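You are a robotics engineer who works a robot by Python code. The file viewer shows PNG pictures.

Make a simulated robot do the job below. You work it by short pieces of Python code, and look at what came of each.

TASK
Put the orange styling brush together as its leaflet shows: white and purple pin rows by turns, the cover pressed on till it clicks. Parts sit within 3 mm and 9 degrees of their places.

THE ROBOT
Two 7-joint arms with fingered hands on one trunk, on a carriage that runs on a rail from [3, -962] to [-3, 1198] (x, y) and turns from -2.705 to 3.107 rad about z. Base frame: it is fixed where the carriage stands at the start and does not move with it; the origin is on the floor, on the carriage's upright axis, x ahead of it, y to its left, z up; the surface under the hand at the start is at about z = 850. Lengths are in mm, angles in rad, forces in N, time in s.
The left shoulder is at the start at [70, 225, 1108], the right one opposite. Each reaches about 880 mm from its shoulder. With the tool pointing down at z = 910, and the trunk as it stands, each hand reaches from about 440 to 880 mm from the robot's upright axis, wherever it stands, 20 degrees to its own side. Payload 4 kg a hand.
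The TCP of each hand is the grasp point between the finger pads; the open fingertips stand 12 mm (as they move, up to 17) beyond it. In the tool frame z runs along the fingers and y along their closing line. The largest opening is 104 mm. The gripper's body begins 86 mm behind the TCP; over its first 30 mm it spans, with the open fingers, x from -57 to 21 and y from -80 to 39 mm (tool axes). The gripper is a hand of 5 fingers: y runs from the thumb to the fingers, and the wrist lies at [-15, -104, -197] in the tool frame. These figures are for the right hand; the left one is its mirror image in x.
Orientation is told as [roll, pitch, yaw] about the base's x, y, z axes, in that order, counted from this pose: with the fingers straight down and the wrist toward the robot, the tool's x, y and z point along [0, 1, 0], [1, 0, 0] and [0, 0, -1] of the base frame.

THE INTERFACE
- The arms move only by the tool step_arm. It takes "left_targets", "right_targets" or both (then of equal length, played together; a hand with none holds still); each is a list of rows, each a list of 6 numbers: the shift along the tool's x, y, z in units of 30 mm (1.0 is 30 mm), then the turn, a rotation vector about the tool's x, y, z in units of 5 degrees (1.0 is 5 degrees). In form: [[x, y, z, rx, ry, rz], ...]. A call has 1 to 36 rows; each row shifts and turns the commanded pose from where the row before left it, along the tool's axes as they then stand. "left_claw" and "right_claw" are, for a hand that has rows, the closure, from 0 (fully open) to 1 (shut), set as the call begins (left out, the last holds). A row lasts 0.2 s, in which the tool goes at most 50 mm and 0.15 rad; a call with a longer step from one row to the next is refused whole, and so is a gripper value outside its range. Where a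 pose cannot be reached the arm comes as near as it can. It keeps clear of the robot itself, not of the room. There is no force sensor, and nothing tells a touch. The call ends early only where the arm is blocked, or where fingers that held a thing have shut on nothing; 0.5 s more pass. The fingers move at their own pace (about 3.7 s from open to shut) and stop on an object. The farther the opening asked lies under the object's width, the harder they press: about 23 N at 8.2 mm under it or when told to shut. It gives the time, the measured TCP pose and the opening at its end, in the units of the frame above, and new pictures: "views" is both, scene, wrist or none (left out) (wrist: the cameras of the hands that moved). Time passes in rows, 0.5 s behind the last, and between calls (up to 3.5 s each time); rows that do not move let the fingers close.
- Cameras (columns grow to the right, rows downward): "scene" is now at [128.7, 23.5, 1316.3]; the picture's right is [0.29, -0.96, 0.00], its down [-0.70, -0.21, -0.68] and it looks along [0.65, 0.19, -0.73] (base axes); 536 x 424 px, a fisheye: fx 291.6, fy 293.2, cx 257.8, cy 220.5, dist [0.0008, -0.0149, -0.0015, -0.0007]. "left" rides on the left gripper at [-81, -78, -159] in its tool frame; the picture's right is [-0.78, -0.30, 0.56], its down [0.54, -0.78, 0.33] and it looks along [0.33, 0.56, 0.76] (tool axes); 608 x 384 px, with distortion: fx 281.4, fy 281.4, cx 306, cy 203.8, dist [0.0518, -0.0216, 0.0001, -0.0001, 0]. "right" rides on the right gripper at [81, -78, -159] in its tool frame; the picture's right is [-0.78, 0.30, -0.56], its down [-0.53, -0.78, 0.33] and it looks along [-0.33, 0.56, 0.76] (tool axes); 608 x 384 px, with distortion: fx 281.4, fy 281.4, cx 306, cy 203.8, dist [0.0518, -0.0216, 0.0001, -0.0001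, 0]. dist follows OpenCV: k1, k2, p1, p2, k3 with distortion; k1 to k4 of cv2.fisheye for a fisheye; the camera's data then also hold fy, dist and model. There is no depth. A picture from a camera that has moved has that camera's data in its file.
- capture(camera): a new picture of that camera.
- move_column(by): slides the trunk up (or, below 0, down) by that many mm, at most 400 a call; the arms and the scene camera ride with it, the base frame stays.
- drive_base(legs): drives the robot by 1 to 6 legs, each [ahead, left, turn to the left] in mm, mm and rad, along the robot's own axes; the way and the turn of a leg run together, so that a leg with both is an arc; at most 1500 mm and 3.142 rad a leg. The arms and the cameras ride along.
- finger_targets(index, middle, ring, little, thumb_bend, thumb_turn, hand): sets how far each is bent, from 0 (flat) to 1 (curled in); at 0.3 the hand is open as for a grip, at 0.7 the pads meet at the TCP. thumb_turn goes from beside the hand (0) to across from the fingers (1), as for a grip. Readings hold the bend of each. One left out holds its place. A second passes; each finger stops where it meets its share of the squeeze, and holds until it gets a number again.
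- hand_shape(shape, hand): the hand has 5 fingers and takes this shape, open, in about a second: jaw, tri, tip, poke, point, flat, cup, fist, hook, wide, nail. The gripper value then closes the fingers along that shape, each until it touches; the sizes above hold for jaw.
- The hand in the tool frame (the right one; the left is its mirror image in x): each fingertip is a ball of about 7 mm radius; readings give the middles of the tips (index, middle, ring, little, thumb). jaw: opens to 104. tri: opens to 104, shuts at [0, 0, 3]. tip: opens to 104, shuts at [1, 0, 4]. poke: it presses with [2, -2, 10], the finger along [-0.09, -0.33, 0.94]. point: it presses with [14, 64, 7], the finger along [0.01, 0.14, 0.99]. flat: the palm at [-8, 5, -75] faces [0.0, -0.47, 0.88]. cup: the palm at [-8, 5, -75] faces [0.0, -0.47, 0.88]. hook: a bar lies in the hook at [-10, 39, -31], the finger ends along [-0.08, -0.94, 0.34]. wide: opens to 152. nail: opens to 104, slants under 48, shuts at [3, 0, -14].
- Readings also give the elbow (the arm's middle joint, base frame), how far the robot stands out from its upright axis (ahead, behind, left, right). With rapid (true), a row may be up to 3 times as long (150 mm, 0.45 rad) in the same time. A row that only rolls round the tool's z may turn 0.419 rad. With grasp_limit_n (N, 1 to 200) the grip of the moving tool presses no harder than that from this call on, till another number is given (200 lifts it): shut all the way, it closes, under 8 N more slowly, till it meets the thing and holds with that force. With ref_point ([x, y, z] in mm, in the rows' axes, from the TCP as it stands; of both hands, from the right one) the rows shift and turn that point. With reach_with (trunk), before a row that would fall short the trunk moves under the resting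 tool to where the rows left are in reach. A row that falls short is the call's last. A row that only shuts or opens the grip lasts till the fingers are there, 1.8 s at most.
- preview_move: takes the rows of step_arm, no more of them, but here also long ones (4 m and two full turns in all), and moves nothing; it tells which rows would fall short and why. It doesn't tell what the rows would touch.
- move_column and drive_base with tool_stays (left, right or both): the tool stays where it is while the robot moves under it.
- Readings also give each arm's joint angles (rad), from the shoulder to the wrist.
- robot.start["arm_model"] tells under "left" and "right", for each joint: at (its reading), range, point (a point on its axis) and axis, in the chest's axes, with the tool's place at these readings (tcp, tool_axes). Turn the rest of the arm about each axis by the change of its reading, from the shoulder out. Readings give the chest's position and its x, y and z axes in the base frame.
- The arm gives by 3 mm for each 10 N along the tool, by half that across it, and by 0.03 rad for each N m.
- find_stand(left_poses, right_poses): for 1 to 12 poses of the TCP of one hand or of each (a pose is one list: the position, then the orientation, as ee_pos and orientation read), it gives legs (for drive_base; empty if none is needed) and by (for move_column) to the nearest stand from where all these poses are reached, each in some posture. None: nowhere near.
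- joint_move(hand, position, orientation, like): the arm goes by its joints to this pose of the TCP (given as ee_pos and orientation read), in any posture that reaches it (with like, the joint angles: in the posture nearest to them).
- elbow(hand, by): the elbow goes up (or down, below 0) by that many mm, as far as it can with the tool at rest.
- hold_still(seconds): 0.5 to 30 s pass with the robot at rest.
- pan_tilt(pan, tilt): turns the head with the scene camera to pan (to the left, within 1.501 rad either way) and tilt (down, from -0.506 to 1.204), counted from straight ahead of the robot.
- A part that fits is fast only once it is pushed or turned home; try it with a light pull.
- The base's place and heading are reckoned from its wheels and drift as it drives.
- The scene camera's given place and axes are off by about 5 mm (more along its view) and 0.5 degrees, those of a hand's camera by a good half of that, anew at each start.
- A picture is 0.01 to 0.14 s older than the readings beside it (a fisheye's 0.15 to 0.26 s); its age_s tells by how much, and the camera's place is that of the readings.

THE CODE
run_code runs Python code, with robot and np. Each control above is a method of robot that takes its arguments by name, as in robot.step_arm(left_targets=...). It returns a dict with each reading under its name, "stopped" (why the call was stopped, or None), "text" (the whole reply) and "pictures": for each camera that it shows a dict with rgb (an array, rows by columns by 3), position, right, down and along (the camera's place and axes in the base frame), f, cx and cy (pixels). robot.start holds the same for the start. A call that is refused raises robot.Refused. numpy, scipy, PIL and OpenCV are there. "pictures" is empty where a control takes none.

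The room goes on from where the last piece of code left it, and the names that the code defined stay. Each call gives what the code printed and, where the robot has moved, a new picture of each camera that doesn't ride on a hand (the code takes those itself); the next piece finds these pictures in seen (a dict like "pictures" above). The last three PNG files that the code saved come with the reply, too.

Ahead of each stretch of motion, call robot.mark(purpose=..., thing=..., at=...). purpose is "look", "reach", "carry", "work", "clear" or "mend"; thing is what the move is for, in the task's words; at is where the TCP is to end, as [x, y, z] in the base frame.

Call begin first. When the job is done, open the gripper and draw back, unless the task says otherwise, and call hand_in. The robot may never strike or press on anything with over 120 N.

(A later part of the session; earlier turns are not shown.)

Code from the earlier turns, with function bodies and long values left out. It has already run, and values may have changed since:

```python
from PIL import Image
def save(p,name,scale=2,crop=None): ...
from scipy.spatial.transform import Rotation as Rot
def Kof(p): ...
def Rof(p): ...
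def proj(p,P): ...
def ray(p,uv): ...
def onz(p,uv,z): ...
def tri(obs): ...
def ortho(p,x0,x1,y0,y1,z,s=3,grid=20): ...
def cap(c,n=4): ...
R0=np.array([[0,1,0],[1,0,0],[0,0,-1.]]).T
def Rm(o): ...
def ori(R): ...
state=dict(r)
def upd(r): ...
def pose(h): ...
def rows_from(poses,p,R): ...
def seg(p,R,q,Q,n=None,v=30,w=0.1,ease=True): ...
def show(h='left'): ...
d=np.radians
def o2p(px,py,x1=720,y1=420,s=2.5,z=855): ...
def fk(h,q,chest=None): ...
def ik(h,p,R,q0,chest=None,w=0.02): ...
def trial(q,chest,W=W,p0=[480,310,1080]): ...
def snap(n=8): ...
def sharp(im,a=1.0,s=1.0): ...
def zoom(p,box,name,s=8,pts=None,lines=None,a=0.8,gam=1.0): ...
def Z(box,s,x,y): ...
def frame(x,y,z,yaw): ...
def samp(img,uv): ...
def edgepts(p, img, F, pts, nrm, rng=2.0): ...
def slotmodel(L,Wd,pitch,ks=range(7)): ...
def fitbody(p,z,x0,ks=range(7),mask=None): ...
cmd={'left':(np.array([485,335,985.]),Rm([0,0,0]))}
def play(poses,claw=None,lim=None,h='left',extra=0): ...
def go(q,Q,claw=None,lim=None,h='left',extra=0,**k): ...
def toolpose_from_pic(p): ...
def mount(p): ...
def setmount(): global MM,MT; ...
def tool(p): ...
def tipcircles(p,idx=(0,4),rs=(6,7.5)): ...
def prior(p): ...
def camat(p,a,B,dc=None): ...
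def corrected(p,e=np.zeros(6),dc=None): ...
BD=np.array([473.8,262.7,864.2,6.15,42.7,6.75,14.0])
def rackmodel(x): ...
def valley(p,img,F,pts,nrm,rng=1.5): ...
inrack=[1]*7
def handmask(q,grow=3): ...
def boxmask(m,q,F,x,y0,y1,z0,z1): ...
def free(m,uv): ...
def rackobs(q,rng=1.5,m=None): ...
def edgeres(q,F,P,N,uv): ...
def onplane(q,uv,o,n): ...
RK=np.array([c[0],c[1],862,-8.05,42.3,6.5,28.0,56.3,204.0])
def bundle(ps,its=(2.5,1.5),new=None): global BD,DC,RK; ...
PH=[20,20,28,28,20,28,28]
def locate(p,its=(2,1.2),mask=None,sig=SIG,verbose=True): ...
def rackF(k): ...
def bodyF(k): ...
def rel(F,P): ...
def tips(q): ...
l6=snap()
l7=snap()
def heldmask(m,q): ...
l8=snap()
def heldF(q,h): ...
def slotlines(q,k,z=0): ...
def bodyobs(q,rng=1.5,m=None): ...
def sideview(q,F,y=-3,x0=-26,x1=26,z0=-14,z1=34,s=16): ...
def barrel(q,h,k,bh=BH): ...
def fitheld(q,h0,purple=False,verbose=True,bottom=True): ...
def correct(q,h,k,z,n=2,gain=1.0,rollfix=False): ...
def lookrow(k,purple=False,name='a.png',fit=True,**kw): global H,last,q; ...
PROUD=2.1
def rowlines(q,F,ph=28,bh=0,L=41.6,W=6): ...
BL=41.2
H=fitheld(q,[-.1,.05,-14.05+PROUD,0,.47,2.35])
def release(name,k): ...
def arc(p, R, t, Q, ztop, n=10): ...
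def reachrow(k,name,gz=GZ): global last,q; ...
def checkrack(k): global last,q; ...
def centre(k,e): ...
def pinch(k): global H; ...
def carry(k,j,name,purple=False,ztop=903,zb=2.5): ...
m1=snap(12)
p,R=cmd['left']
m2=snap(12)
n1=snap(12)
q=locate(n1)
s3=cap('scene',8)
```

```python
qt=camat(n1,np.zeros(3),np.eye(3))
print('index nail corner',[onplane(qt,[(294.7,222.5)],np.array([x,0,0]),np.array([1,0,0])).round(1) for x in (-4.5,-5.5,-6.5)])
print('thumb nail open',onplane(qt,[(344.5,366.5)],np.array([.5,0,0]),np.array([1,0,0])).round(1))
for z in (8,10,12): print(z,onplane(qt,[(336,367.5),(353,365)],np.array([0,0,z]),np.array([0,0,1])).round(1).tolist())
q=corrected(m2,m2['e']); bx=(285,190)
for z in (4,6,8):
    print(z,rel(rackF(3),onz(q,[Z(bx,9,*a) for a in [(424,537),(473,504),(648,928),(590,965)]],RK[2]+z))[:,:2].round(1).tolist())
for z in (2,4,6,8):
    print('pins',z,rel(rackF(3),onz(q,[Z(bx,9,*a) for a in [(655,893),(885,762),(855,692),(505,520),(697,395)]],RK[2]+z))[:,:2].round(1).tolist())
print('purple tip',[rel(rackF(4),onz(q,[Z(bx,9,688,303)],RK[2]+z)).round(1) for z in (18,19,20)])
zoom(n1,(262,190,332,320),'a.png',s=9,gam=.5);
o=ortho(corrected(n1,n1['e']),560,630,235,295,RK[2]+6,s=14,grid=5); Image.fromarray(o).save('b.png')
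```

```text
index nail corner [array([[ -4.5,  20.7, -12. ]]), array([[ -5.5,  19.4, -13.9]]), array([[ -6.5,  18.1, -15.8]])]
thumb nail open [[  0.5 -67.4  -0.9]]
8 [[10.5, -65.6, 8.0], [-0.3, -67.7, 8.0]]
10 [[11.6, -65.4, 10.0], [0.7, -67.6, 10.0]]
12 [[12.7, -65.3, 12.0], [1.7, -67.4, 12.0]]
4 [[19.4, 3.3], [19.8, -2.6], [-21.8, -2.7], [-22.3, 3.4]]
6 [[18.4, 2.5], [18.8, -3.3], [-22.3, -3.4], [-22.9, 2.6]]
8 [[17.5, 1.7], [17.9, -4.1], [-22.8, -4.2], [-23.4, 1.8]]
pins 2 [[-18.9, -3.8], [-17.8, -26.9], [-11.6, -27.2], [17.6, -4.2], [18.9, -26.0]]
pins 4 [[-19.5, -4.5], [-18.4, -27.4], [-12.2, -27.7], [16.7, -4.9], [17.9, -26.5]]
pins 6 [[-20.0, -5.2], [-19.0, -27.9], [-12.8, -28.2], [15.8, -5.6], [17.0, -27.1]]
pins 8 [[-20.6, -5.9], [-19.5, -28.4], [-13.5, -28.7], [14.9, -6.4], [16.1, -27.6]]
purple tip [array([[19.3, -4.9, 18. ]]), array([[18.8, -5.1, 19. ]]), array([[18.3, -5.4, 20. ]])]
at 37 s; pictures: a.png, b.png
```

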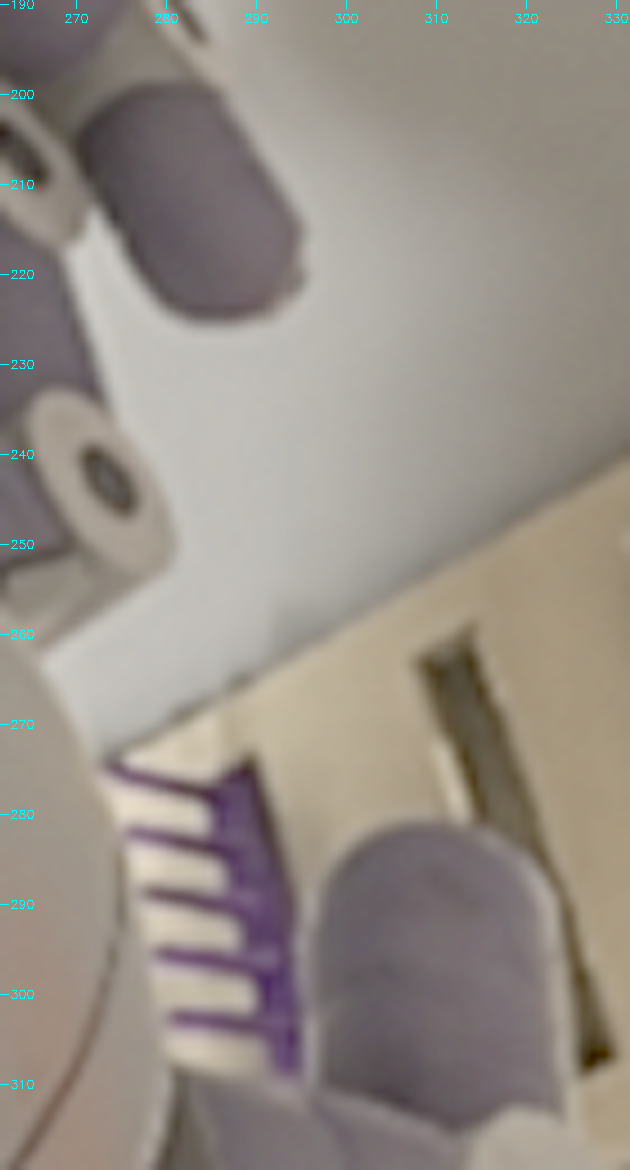

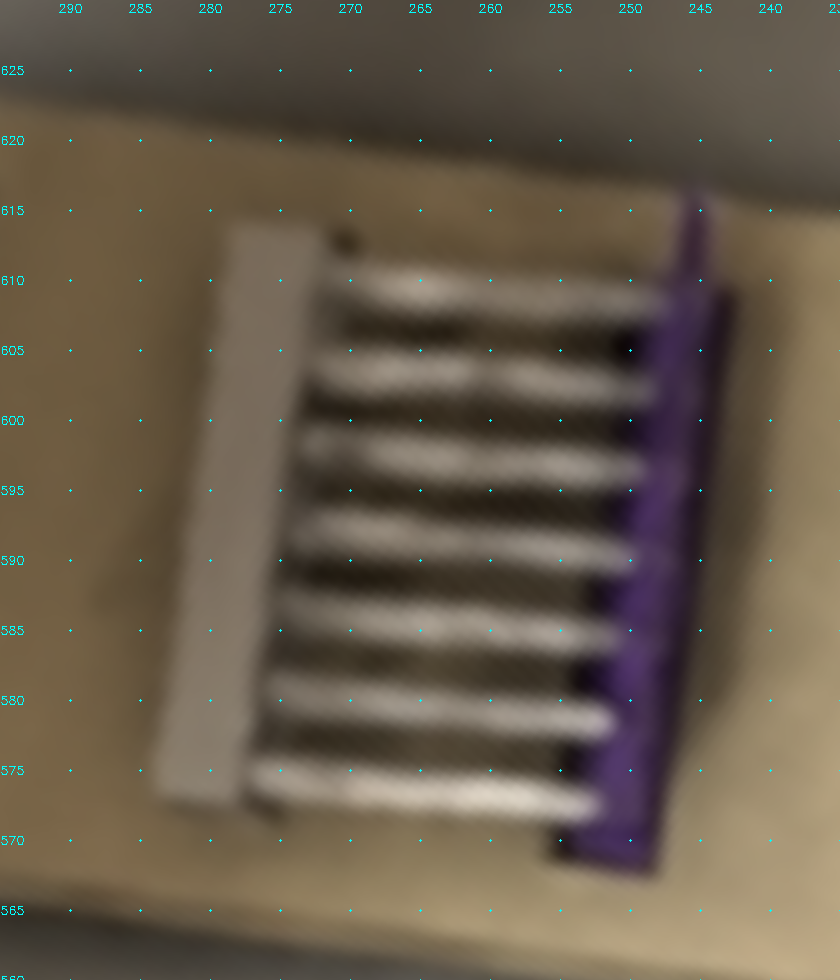

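```python
ex=np.array([1,0,0])
for nm,uv in [('mid DIP',(274,243)),('mid PIP',(264,207)),('idx DIP',(282,191)),('th IP',(323.5,328))]:
    print(nm,[onplane(qt,[uv],np.array([x,0,0]),ex)[0].round(1).tolist() for x in ((0.5,2.5) if 'mid' in nm else (-8,-10))])
box=(275,205,345,320)
Image.fromarray(np.hstack([zoom(x,box,None,s=7,gam=.6,a=1.2) for x in (l6,l7,l8)])).save('a.png')
def stretch(im,lo,hi): return np.clip((im.astype(float)-lo)/(hi-lo)*255,0,255).astype(np.uint8)
n1=snap(40)
Image.fromarray(np.hstack([stretch(zoom(n1,(268,195,308,240),None,s=16,a=.5),60,190),stretch(zoom(n1,(292,272,332,317),None,s=16,a=.5),20,150)])).save('b.png')
rr=cap('right',8); zoom(rr,(230,140,400,384),'c.png',s=5,gam=.8);
```

```text
mid DIP [[0.5, 1.0, -35.5], [2.5, 2.9, -32.5]]
mid PIP [[0.5, 27.9, -35.7], [2.5, 30.5, -32.6]]
idx DIP [[-8.0, 42.1, -21.6], [-10.0, 38.8, -25.4]]
th IP [[-8.0, -50.6, -25.5], [-10.0, -51.4, -29.2]]
at 37 s; pictures: a.png, b.png, c.png
```

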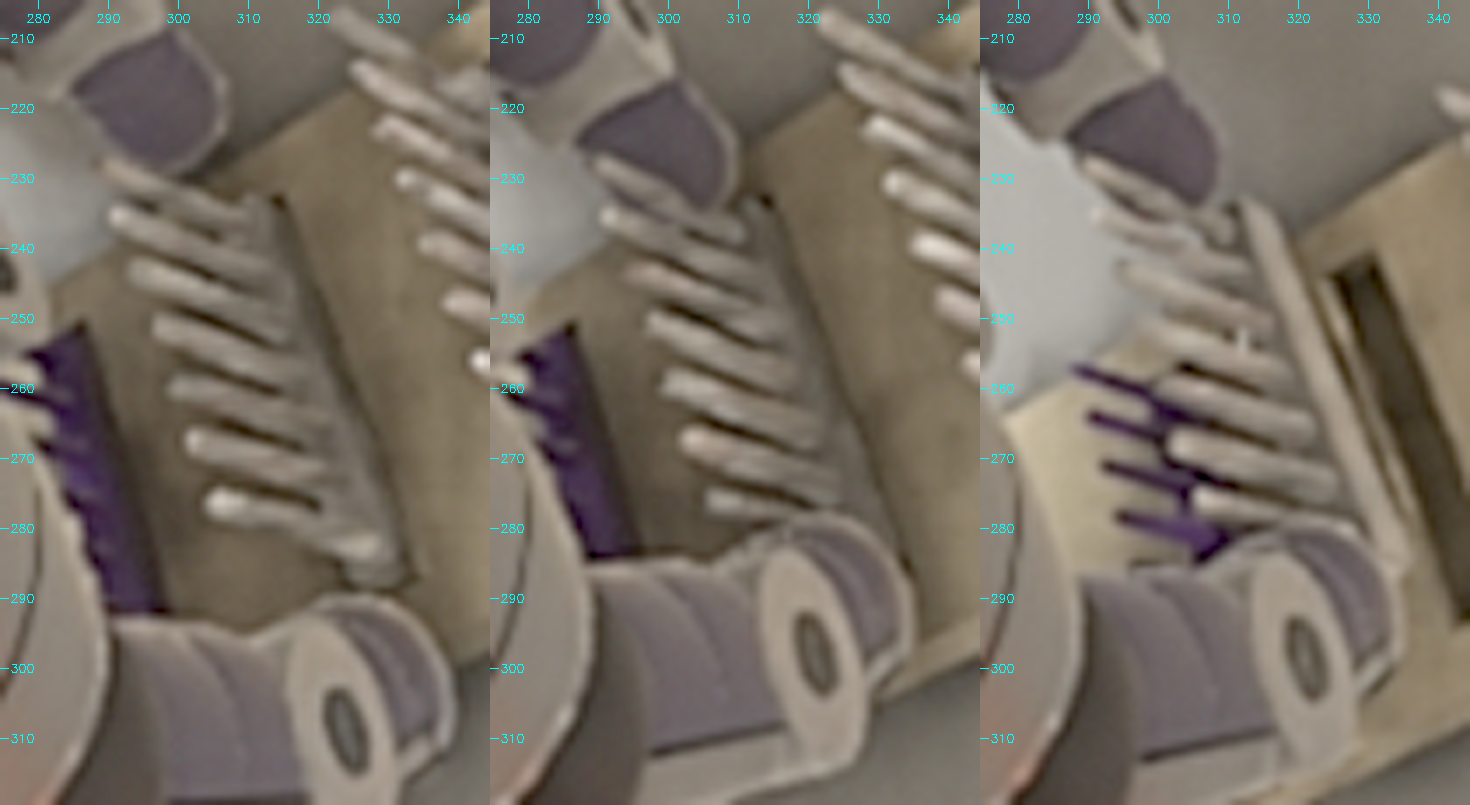

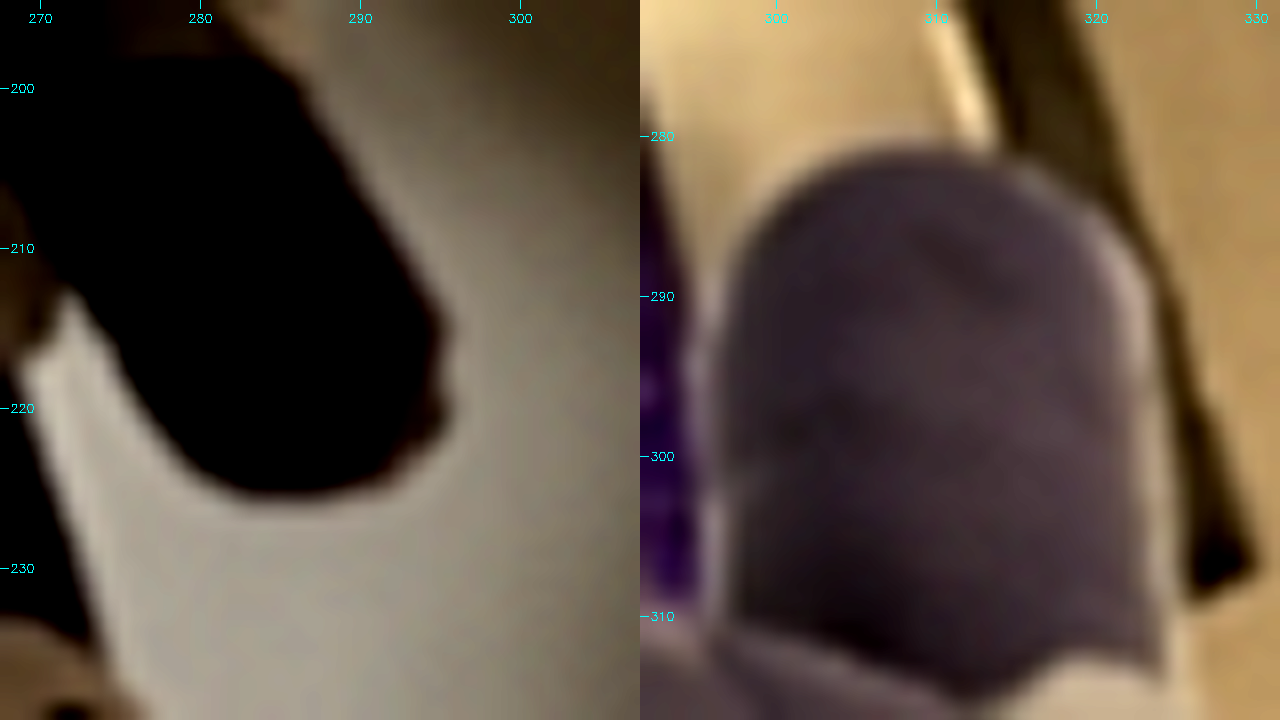

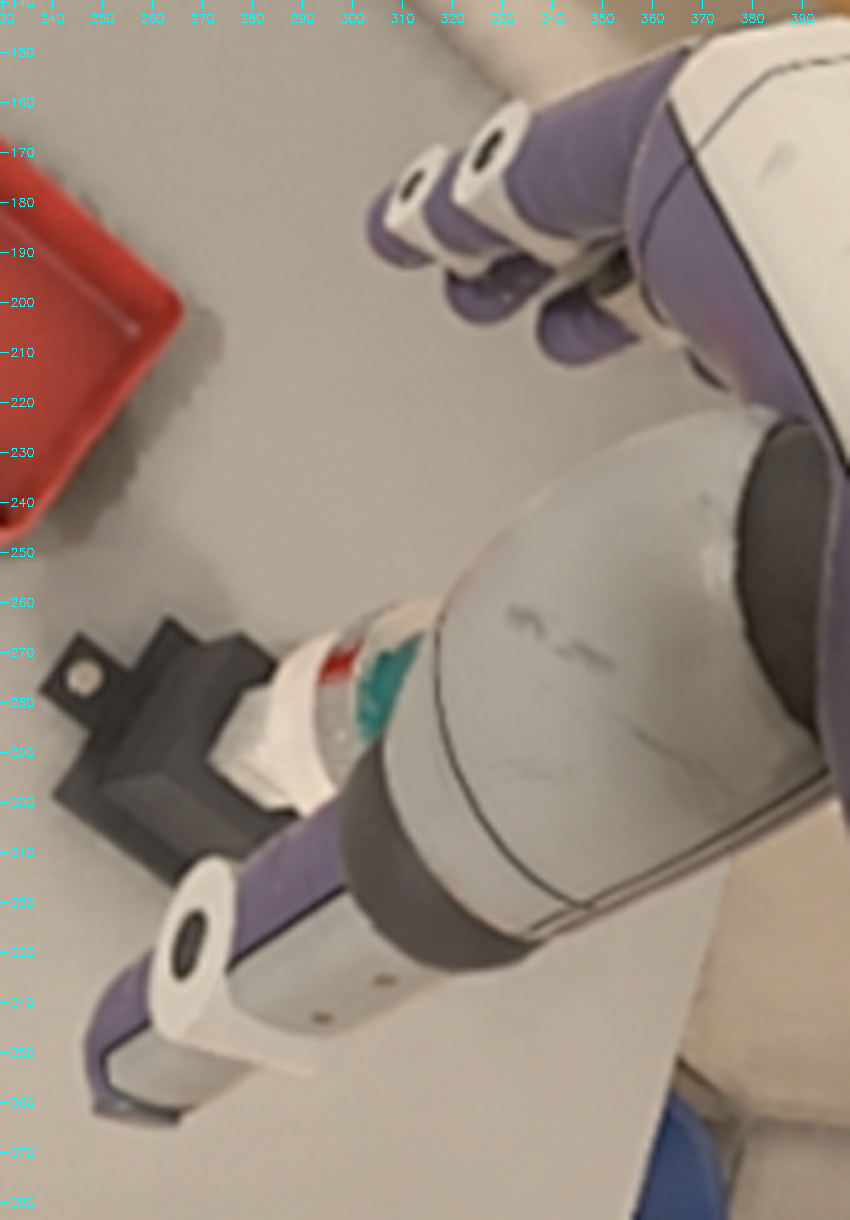

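```python
upd(robot.hand_shape(shape='tip',hand='left'))
LAT=-0.45
def rackmask(m,q):
    boxmask(m,q,rackF(3),24,-36,5,0,6); boxmask(m,q,rackF(4),20,-7,0,0,21)
def checkrack(k):
    global q,last
    last=snap(12); q=locate(last,mask=rackmask); e=rel(rackF(k),q['tool'][0])[0]; print('tcp vs row',e.round(2))
    zoom(q,(265,190,400,320),'a.png',s=8,lines=tipcircles(q)+rowlines(q,lambda P:rackF(k)(np.array(P,float)+[0,0,PROUD]),ph=PH[k],L=BL),gam=.7); return e
def reachrow(k,name,gz=14.5,claw=None,n=6):
    t=rackF(k)([0,LAT,gz])[0]+[0.3,-.3,0]
    robot.mark(purpose="reach",thing=name,at=t.round(1).tolist())
    play(arc(*cmd['left'],t,Rm(d([0.1,0,RK[3]-.8])),913,n=n),extra=1,claw=claw)
    return checkrack(k)
inrack[3]=0
e=reachrow(5,"second white pin row",claw=0.5)
```

```text
t 40.6 stop None pos [587.6, 221.9, 875.1] err [0.1, 0.0, -1.2] [-0.02, 0.18, 0.39] gap 51.1 tips [[0.4, 33.3, 4.7], [-0.1, -33.3, 2.9]]
  !! left joints allow a turn about the tool's z of [3.316, -2.443]
tool [586.7  221.24 875.67] [ 0.1   0.06 -8.53] e [-0.71  0.01  0.01] [ 0.02  0.   -0.01] n 42 0 rms 0.48
tcp vs row [-0.33 -1.43 13.9 ]
at 41 s; pictures: scene, a.png
```

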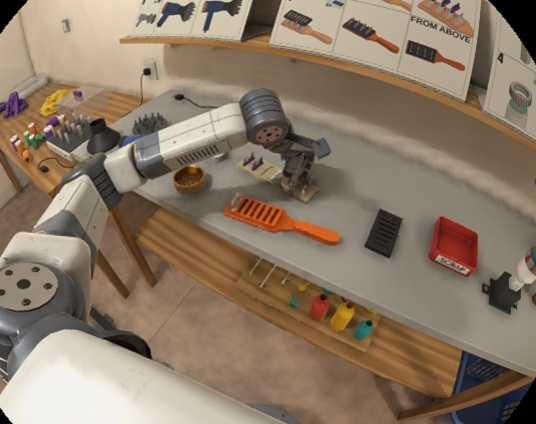

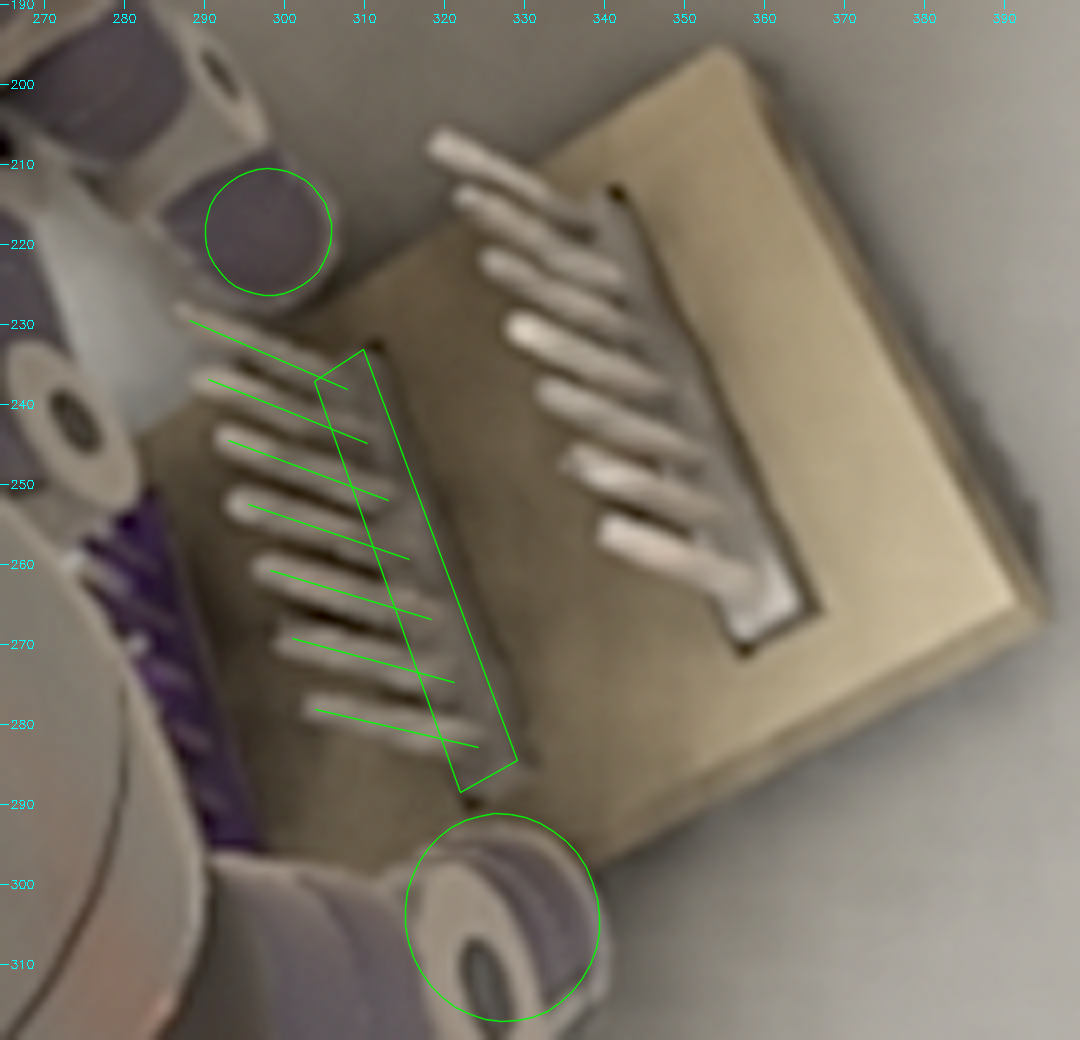

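```python
def centre(k,e,tol=.3,maxit=3):
    for i in range(maxit):
        if abs(e[1]-LAT)<=tol and abs(e[0])<1.2: break
        dv=Rot.from_euler('z',RK[3],degrees=True).apply([-e[0]*.7 if abs(e[0])>.6 else 0,(LAT-e[1])*.8,0])
        play([(cmd['left'][0]+dv*.5,cmd['left'][1]),(cmd['left'][0]+dv,cmd['left'][1])],extra=1); e=checkrack(k)
    return e
e=centre(5,e)
```

```text
t 41.3 stop None pos [587.3, 223.1, 876.1] err [-0.3, 0.5, -0.2] [-0.02, 0.18, 0.39] gap 51.1 tips [[0.4, 33.3, 4.7], [-0.1, -33.3, 2.9]]
  !! left joints allow a turn about the tool's z of [3.316, -2.443]
tool [586.58 222.14 875.87] [ 0.1   0.12 -8.45] e [-0.35 -0.83 -0.29] [0.01 0.   0.  ] n 38 0 rms 0.46
tcp vs row [-0.57 -0.56 14.09]
at 41 s; pictures: scene, a.png
```

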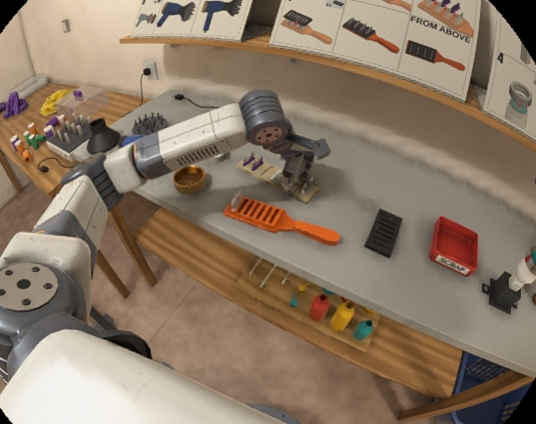

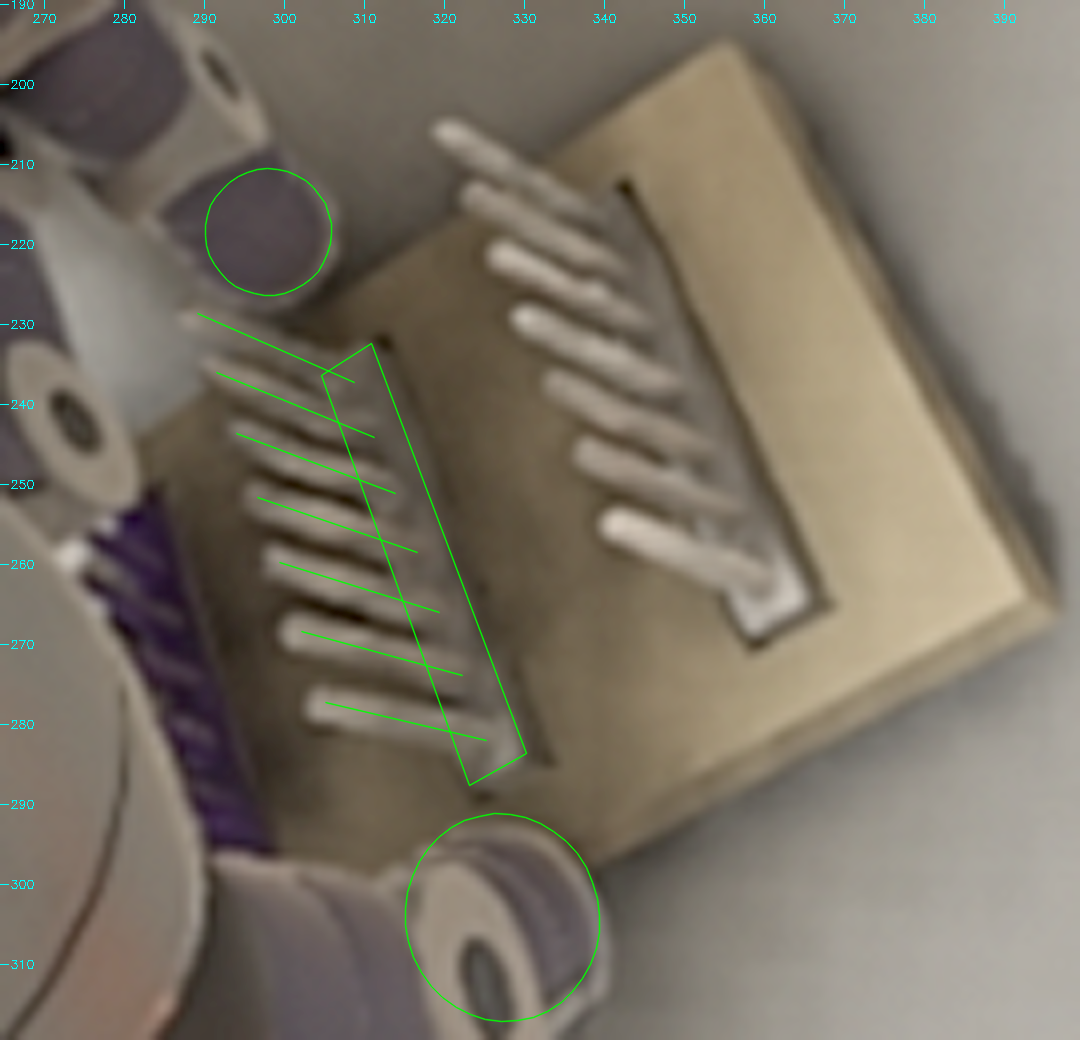

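```python
LAT=0.05
Rz=Rot.from_euler('z',-1.5,degrees=True).as_matrix()
dv=Rot.from_euler('z',RK[3],degrees=True).apply([.4,.5,.3])
go(cmd['left'][0]+dv,Rz@cmd['left'][1],n=2,extra=1); e=checkrack(5)
e=centre(5,e,tol=.35)
```

```text
t 42.0 stop None pos [587.1, 223.2, 876.3] err [-0.9, 0.1, -0.3] [0.09, 0.1, 0.06] gap 51.1 tips [[0.4, 33.3, 4.7], [-0.1, -33.3, 2.9]]
  !! left joints allow a turn about the tool's z of [3.316, -2.443]
tool [586.83 222.89 876.24] [  0.11   0.08 -10.26] e [-0.37  0.67 -0.02] [0.01 0.   0.  ] n 42 0 rms 0.48
tcp vs row [-0.43  0.22 14.46]
at 42 s; pictures: scene, a.png
```

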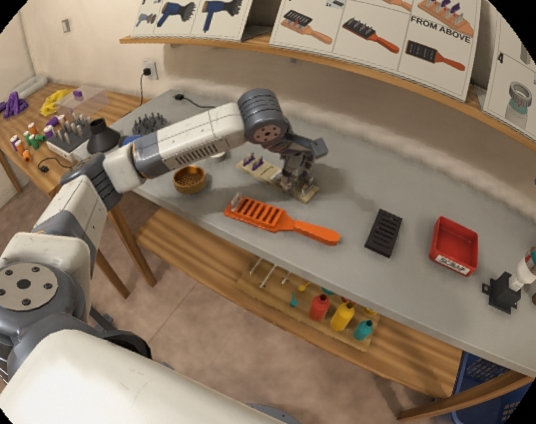

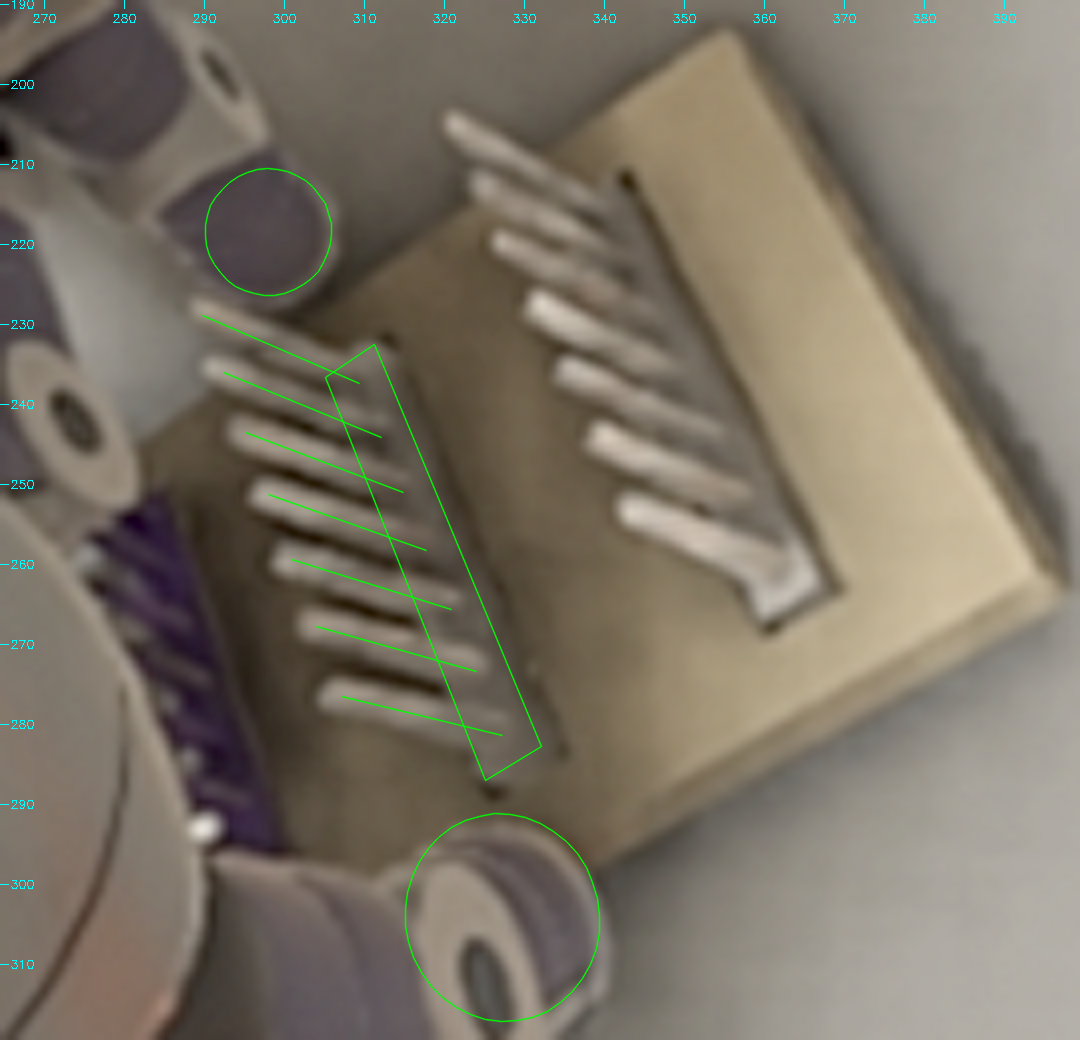

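```python
before=last
def pinch(k,lim=2,claw=0.66):
    global H
    b=last
    play([],claw=claw,lim=lim,extra=1); e=checkrack(k); o=np.degrees(ori(q['tool'][1]))
    H=np.array([-e[0]*.5,-e[1],-e[2]+PROUD,-o[0],-o[1],RK[3]-o[2]]); print('H',H.round(2))
    Image.fromarray(np.hstack([zoom(x,(275,205,345,320),None,s=9,gam=.6,a=1.2) for x in (b,last)])).save('a.png')
pinch(5)
```

```text
t 43.4 stop None pos [587.3, 223.1, 876.4] err [-0.7, 0.0, -0.2] [0.09, 0.1, 0.06] gap 37.8 tips [[0.5, 23.5, 4.2], [0.7, -27.6, 3.2]]
  !! left joints allow a turn about the tool's z of [3.316, -2.443]
tool [587.22 222.92 876.34] [  0.11   0.07 -10.23] e [-0.13  0.5  -0.  ] [-0.  0.  0.] n 38 0 rms 0.42
tcp vs row [-0.05  0.3  14.56]
H [  0.02  -0.3  -12.46  -0.11  -0.07   2.21]
at 43 s; pictures: scene, a.png
```

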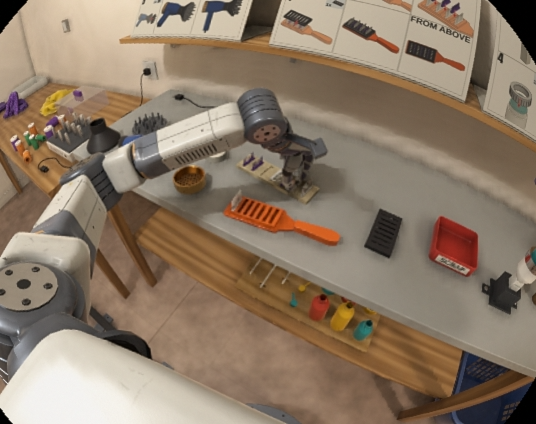

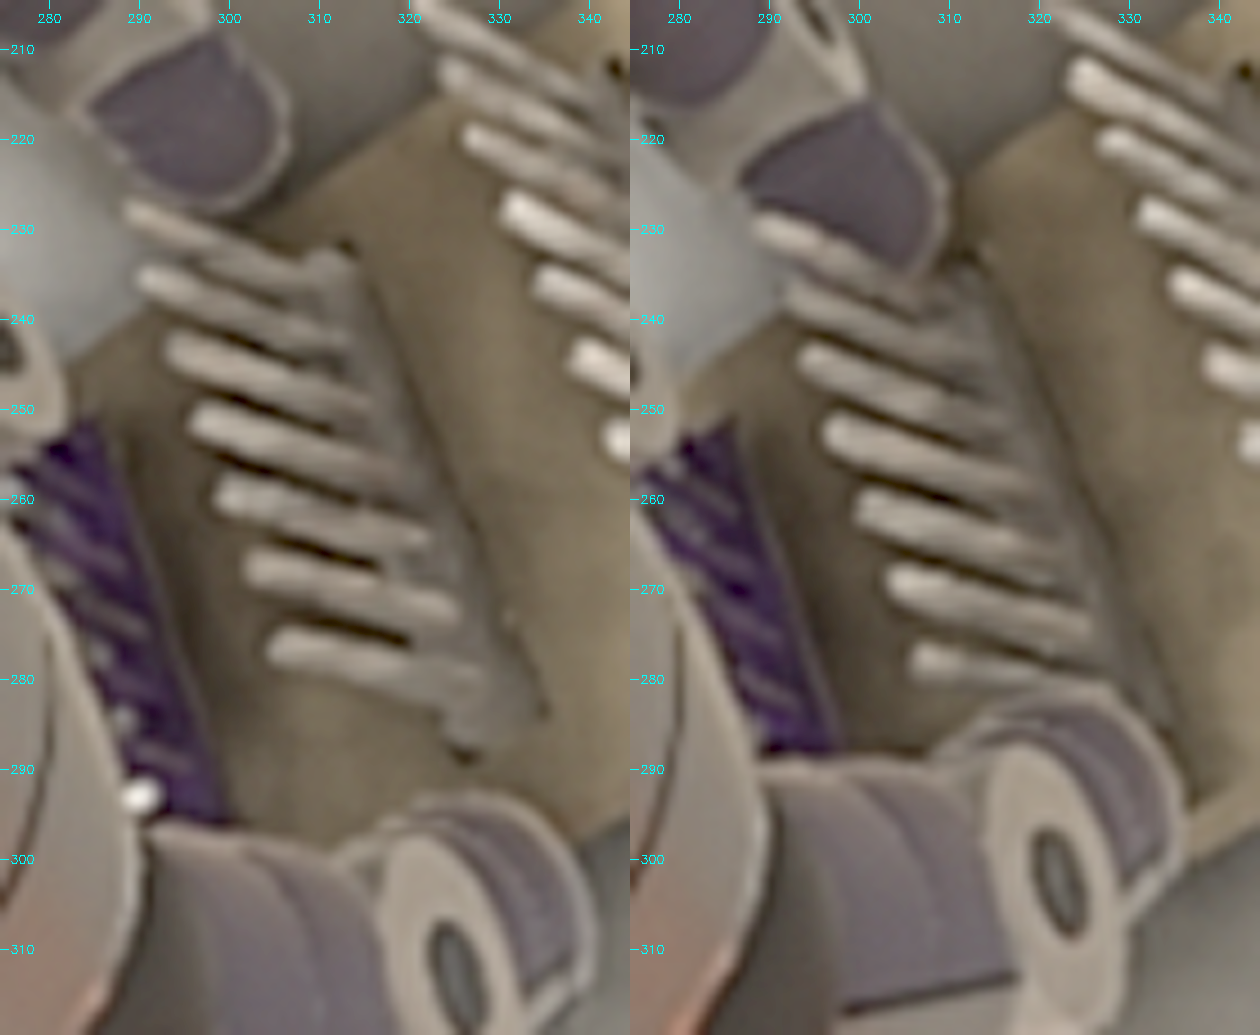

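```python
AIM=np.array([.3,.3])
def heldmask(m,q):
    a,B=q['tool']; F=lambda P: a+np.array(P,float)@(B@R0.T).T
    boxmask(m,q,F,23,-5,5,-22,16); rackmask(m,q)
def correct(q,h,k,z,n=2,gain=1.0,rollfix=False):
    c,a=barrel(q,h,k); Rb=Rot.from_euler('z',BD[3],degrees=True); a=a*(np.abs(a)>.25)
    dR=Rot.from_rotvec(Rb.apply(d([-a[0] if rollfix else 0,-a[1],-a[2]]))).as_matrix()
    cw=bodyF(k)(c)[0]; t=q['tool'][0]
    dv=Rb.apply([(AIM[0]-c[0])*gain,(AIM[1]-c[1])*gain,z-c[2]])+(cw+dR@(t-cw)-t)
    p,R=cmd['left']; return seg(p,R,p+dv,dR@R,n=n,ease=False)
H[0]=-.8
carry(5,2,"second white pin row")
```

```text
t 46.0 stop None pos [473.8, 276.8, 887.1] err [0.1, 0.8, 0.6] [-0.18, 0.05, -0.21] gap 37.3 tips [[0.5, 23.5, 4.2], [0.7, -27.6, 3.2]]
  !! left joints allow a turn about the tool's z of [4.014, -1.745]
tool [472.53 276.48 886.55] [-0.24  0.17  3.84] e [-0.94 -0.36 -0.4 ] [-0.01 -0.07  0.03] n 47 84 rms 0.46
held [ -1.06   0.06 -12.46  -0.11  -0.07   2.3 ] res [-0.1  0.1 -0.1  0.3 -0.1  0.5  0.  -0.1  0.   0.3 -0.1  0.1]
bar vs slot (array([-0.42,  0.74,  2.77]), array([-0.35,  0.11, -0.06])) vis-cmd [-1.18  0.43  0.07]
at 46 s; pictures: scene, a.png
```

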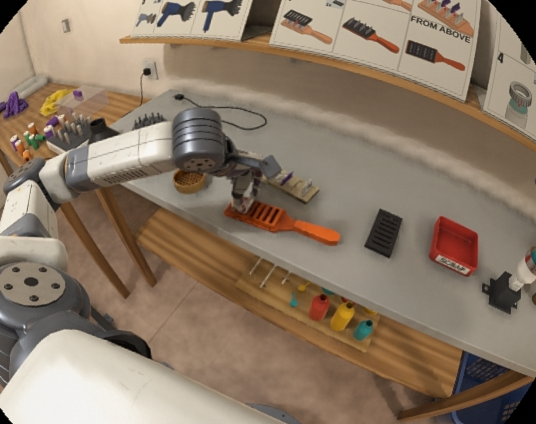

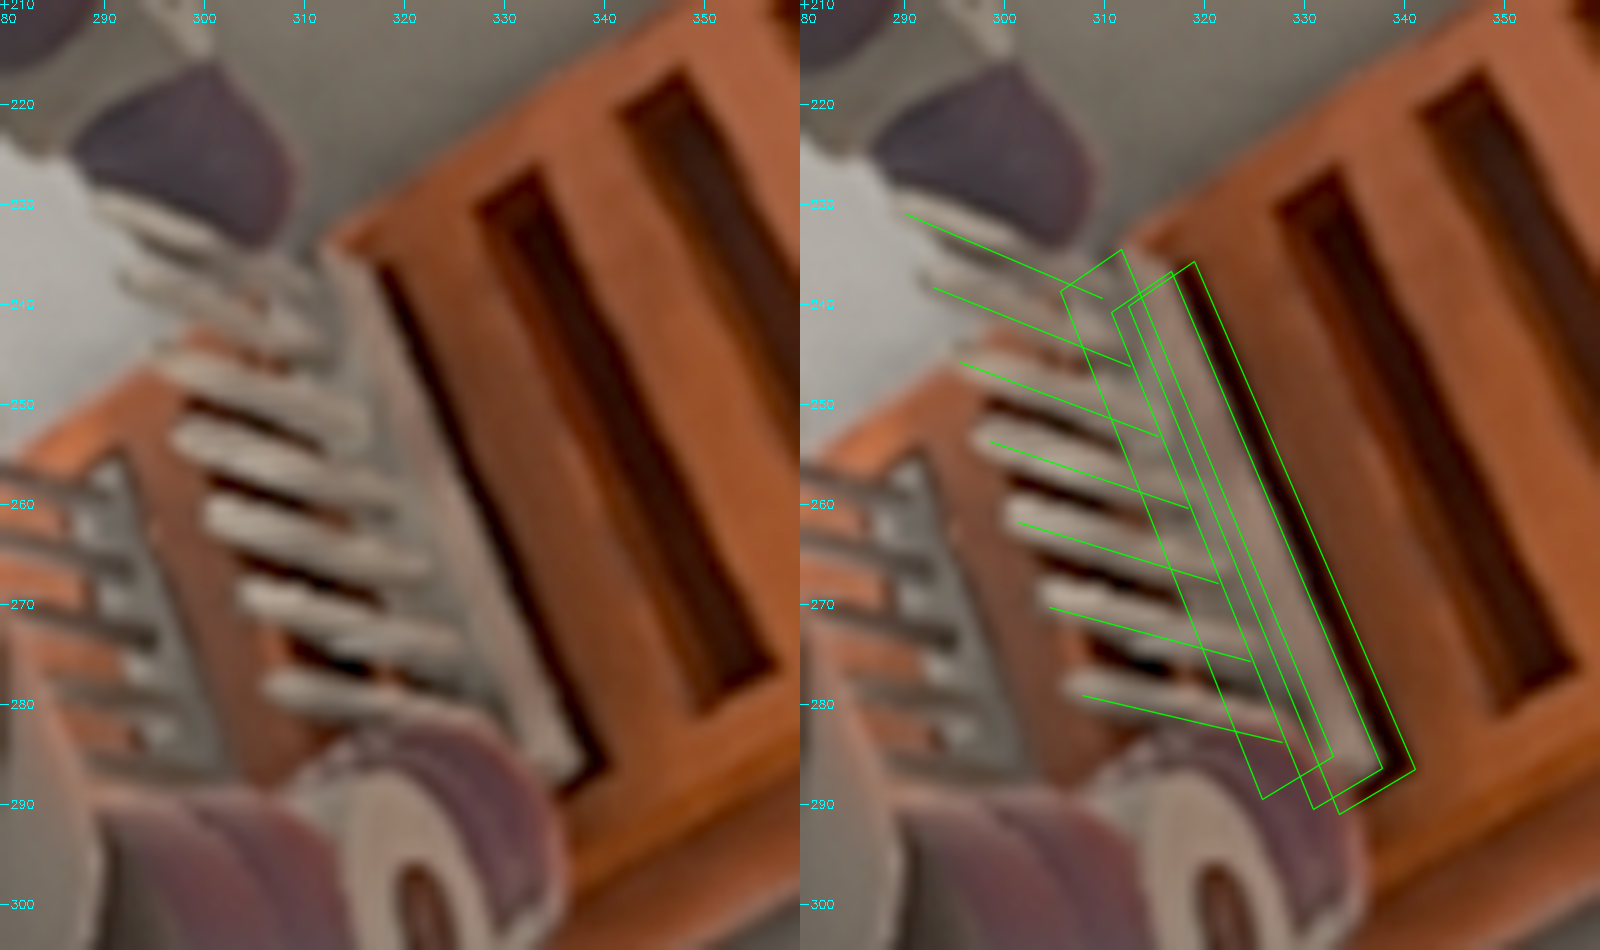

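```python
def align(j,purple=False,tol=.3,maxit=4):
    for i in range(maxit):
        c,a=barrel(q,H,j)
        if np.abs(c[:2]-AIM).max()<=tol and c[2]<1.0 and abs(a[2])<.45: return True
        play(correct(q,H,j,0.0,n=2,gain=.85),extra=1); lookrow(j,purple,fit=False)
    c,a=barrel(q,H,j); return np.abs(c[:2]-AIM).max()<=tol+.1
if align(2):
    play(correct(q,H,2,-3.0,n=2,gain=.5),extra=1); lookrow(2,fit=False)
```

```text
t 46.7 stop None pos [473.7, 274.7, 884.8] err [-0.7, -1.0, 1.1] [-0.18, 0.05, -0.21] gap 37.3 tips [[0.5, 23.5, 4.2], [0.7, -27.6, 3.2]]
  !! left joints allow a turn about the tool's z of [4.014, -1.745]
tool [473.29 275.94 883.85] [-0.25  0.19  3.83] e [-0.69  0.82 -0.36] [ 0.   -0.06  0.06] n 41 84 rms 0.45
bar vs slot (array([0.27, 0.12, 0.08]), array([-0.36,  0.13, -0.08])) vis-cmd [-1.06  0.19  0.14]
t 47.4 stop None pos [473.6, 275.1, 880.9] err [-0.8, -0.7, 0.3] [-0.18, 0.05, -0.21] gap 37.3 tips [[0.5, 23.5, 4.2], [0.7, -27.6, 3.2]]
  !! left joints allow a turn about the tool's z of [4.014, -1.745]
tool [473.33 275.95 880.94] [-0.3   0.14  3.81] e [-0.23  0.89  0.09] [-0.   -0.09  0.07] n 38 84 rms 0.44
bar vs slot (array([ 0.32,  0.11, -2.84]), array([-0.4 ,  0.09, -0.1 ])) vis-cmd [-1.03  0.11  0.31]
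at 47 s; pictures: scene, a.png
```

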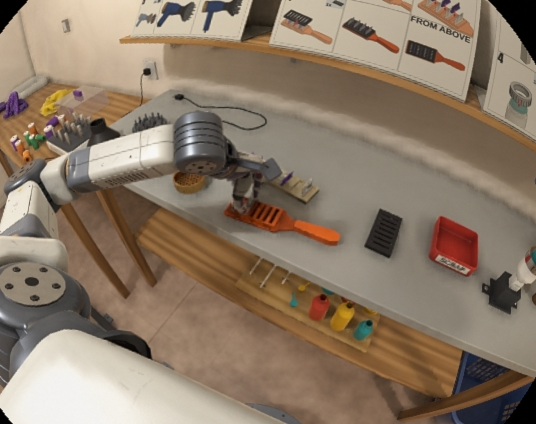

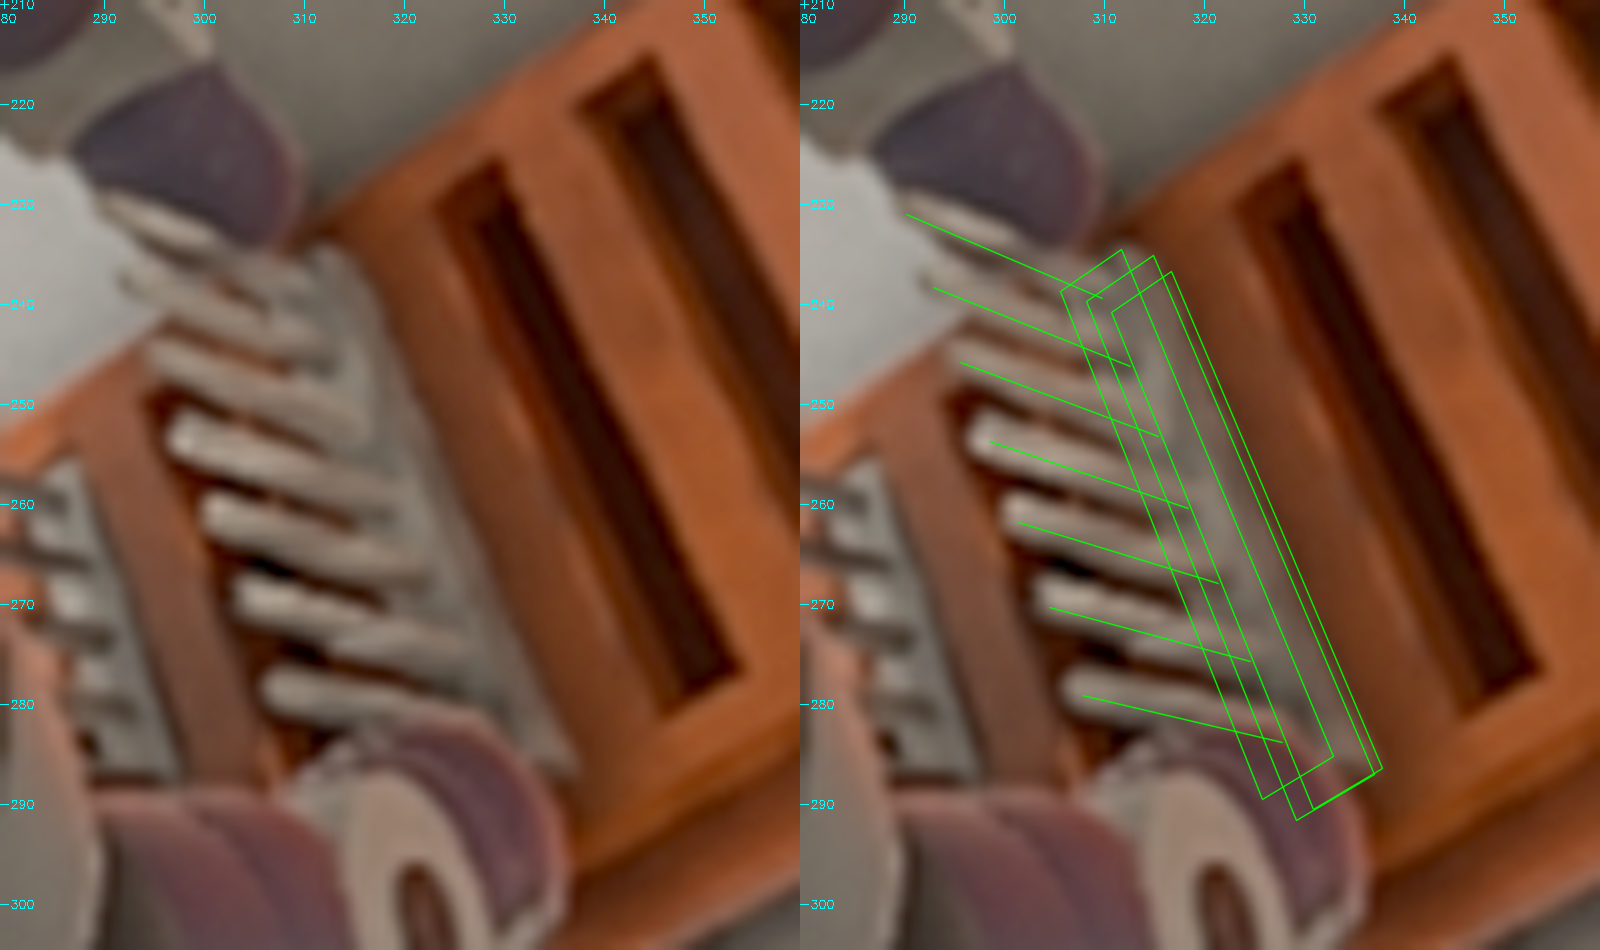

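```python
play(correct(q,H,2,-7.2,n=2,gain=.5),extra=1); lookrow(2,fit=False,name='b.png')
release("second white pin row",2)
last=snap(); q=locate(last,mask=rackmask); zoom(q,(280,190,440,330),'c.png',s=7,gam=.8);
def reachrow(k,name,gz=14.5,claw=None,n=6):
    t=rackF(k)([0,LAT,gz])[0]+[1.1,0,.3]
    robot.mark(purpose="reach",thing=name,at=t.round(1).tolist())
    play(arc(*cmd['left'],t,Rm(d([0.1,0,RK[3]-2.25])),913,n=n),extra=1,claw=claw)
    return checkrack(k)
LAT=0.1
e=reachrow(6,"third white pin row")
```

```text
t 48.1 stop None pos [474.6, 276.4, 877.9] err [0.3, 0.5, 1.6] [-0.18, 0.05, -0.21] gap 37.3 tips [[0.5, 23.5, 4.2], [0.7, -27.6, 3.2]]
  !! left joints allow a turn about the tool's z of [4.014, -1.745]
tool [473.35 275.85 877.2 ] [-0.24  0.17  3.83] e [-0.89  0.59 -0.12] [-0.01 -0.07  0.02] n 41 84 rms 0.44
bar vs slot (array([ 0.32,  0.03, -6.58]), array([-0.34,  0.11, -0.08])) vis-cmd [-0.99 -0.08  0.93]
t 50.5 stop None pos [473.7, 276.0, 911.2] err [-0.6, 0.1, -0.8] [-0.18, 0.05, -0.21] gap 51.6 tips [[0.0, 32.5, 3.8], [0.2, -34.8, 3.7]]
  !! left joints allow a turn about the tool's z of [4.014, -1.92]
tool [472.87 275.94 910.84] [-0.22  0.17  3.82] e [-1.41  0.42 -0.89] [0.01 0.   0.08] n 43 86 rms 0.51
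t 52.8 stop None pos [584.4, 194.3, 876.8] err [-0.0, -0.6, 0.2] [-0.21, 0.04, 0.24] gap 51.6 tips [[0.0, 32.5, 3.8], [0.2, -34.8, 3.7]]
  !! left joints allow a turn about the tool's z of [3.316, -2.443]
tool [584.77 194.9  877.12] [ -0.1    0.   -10.02] e [-0.16  0.37  0.04] [0. 0. 0.] n 24 0 rms 0.33
tcp vs row [ 1.43  0.26 15.34]
at 53 s; pictures: scene, b.png, c.png, a.png
```

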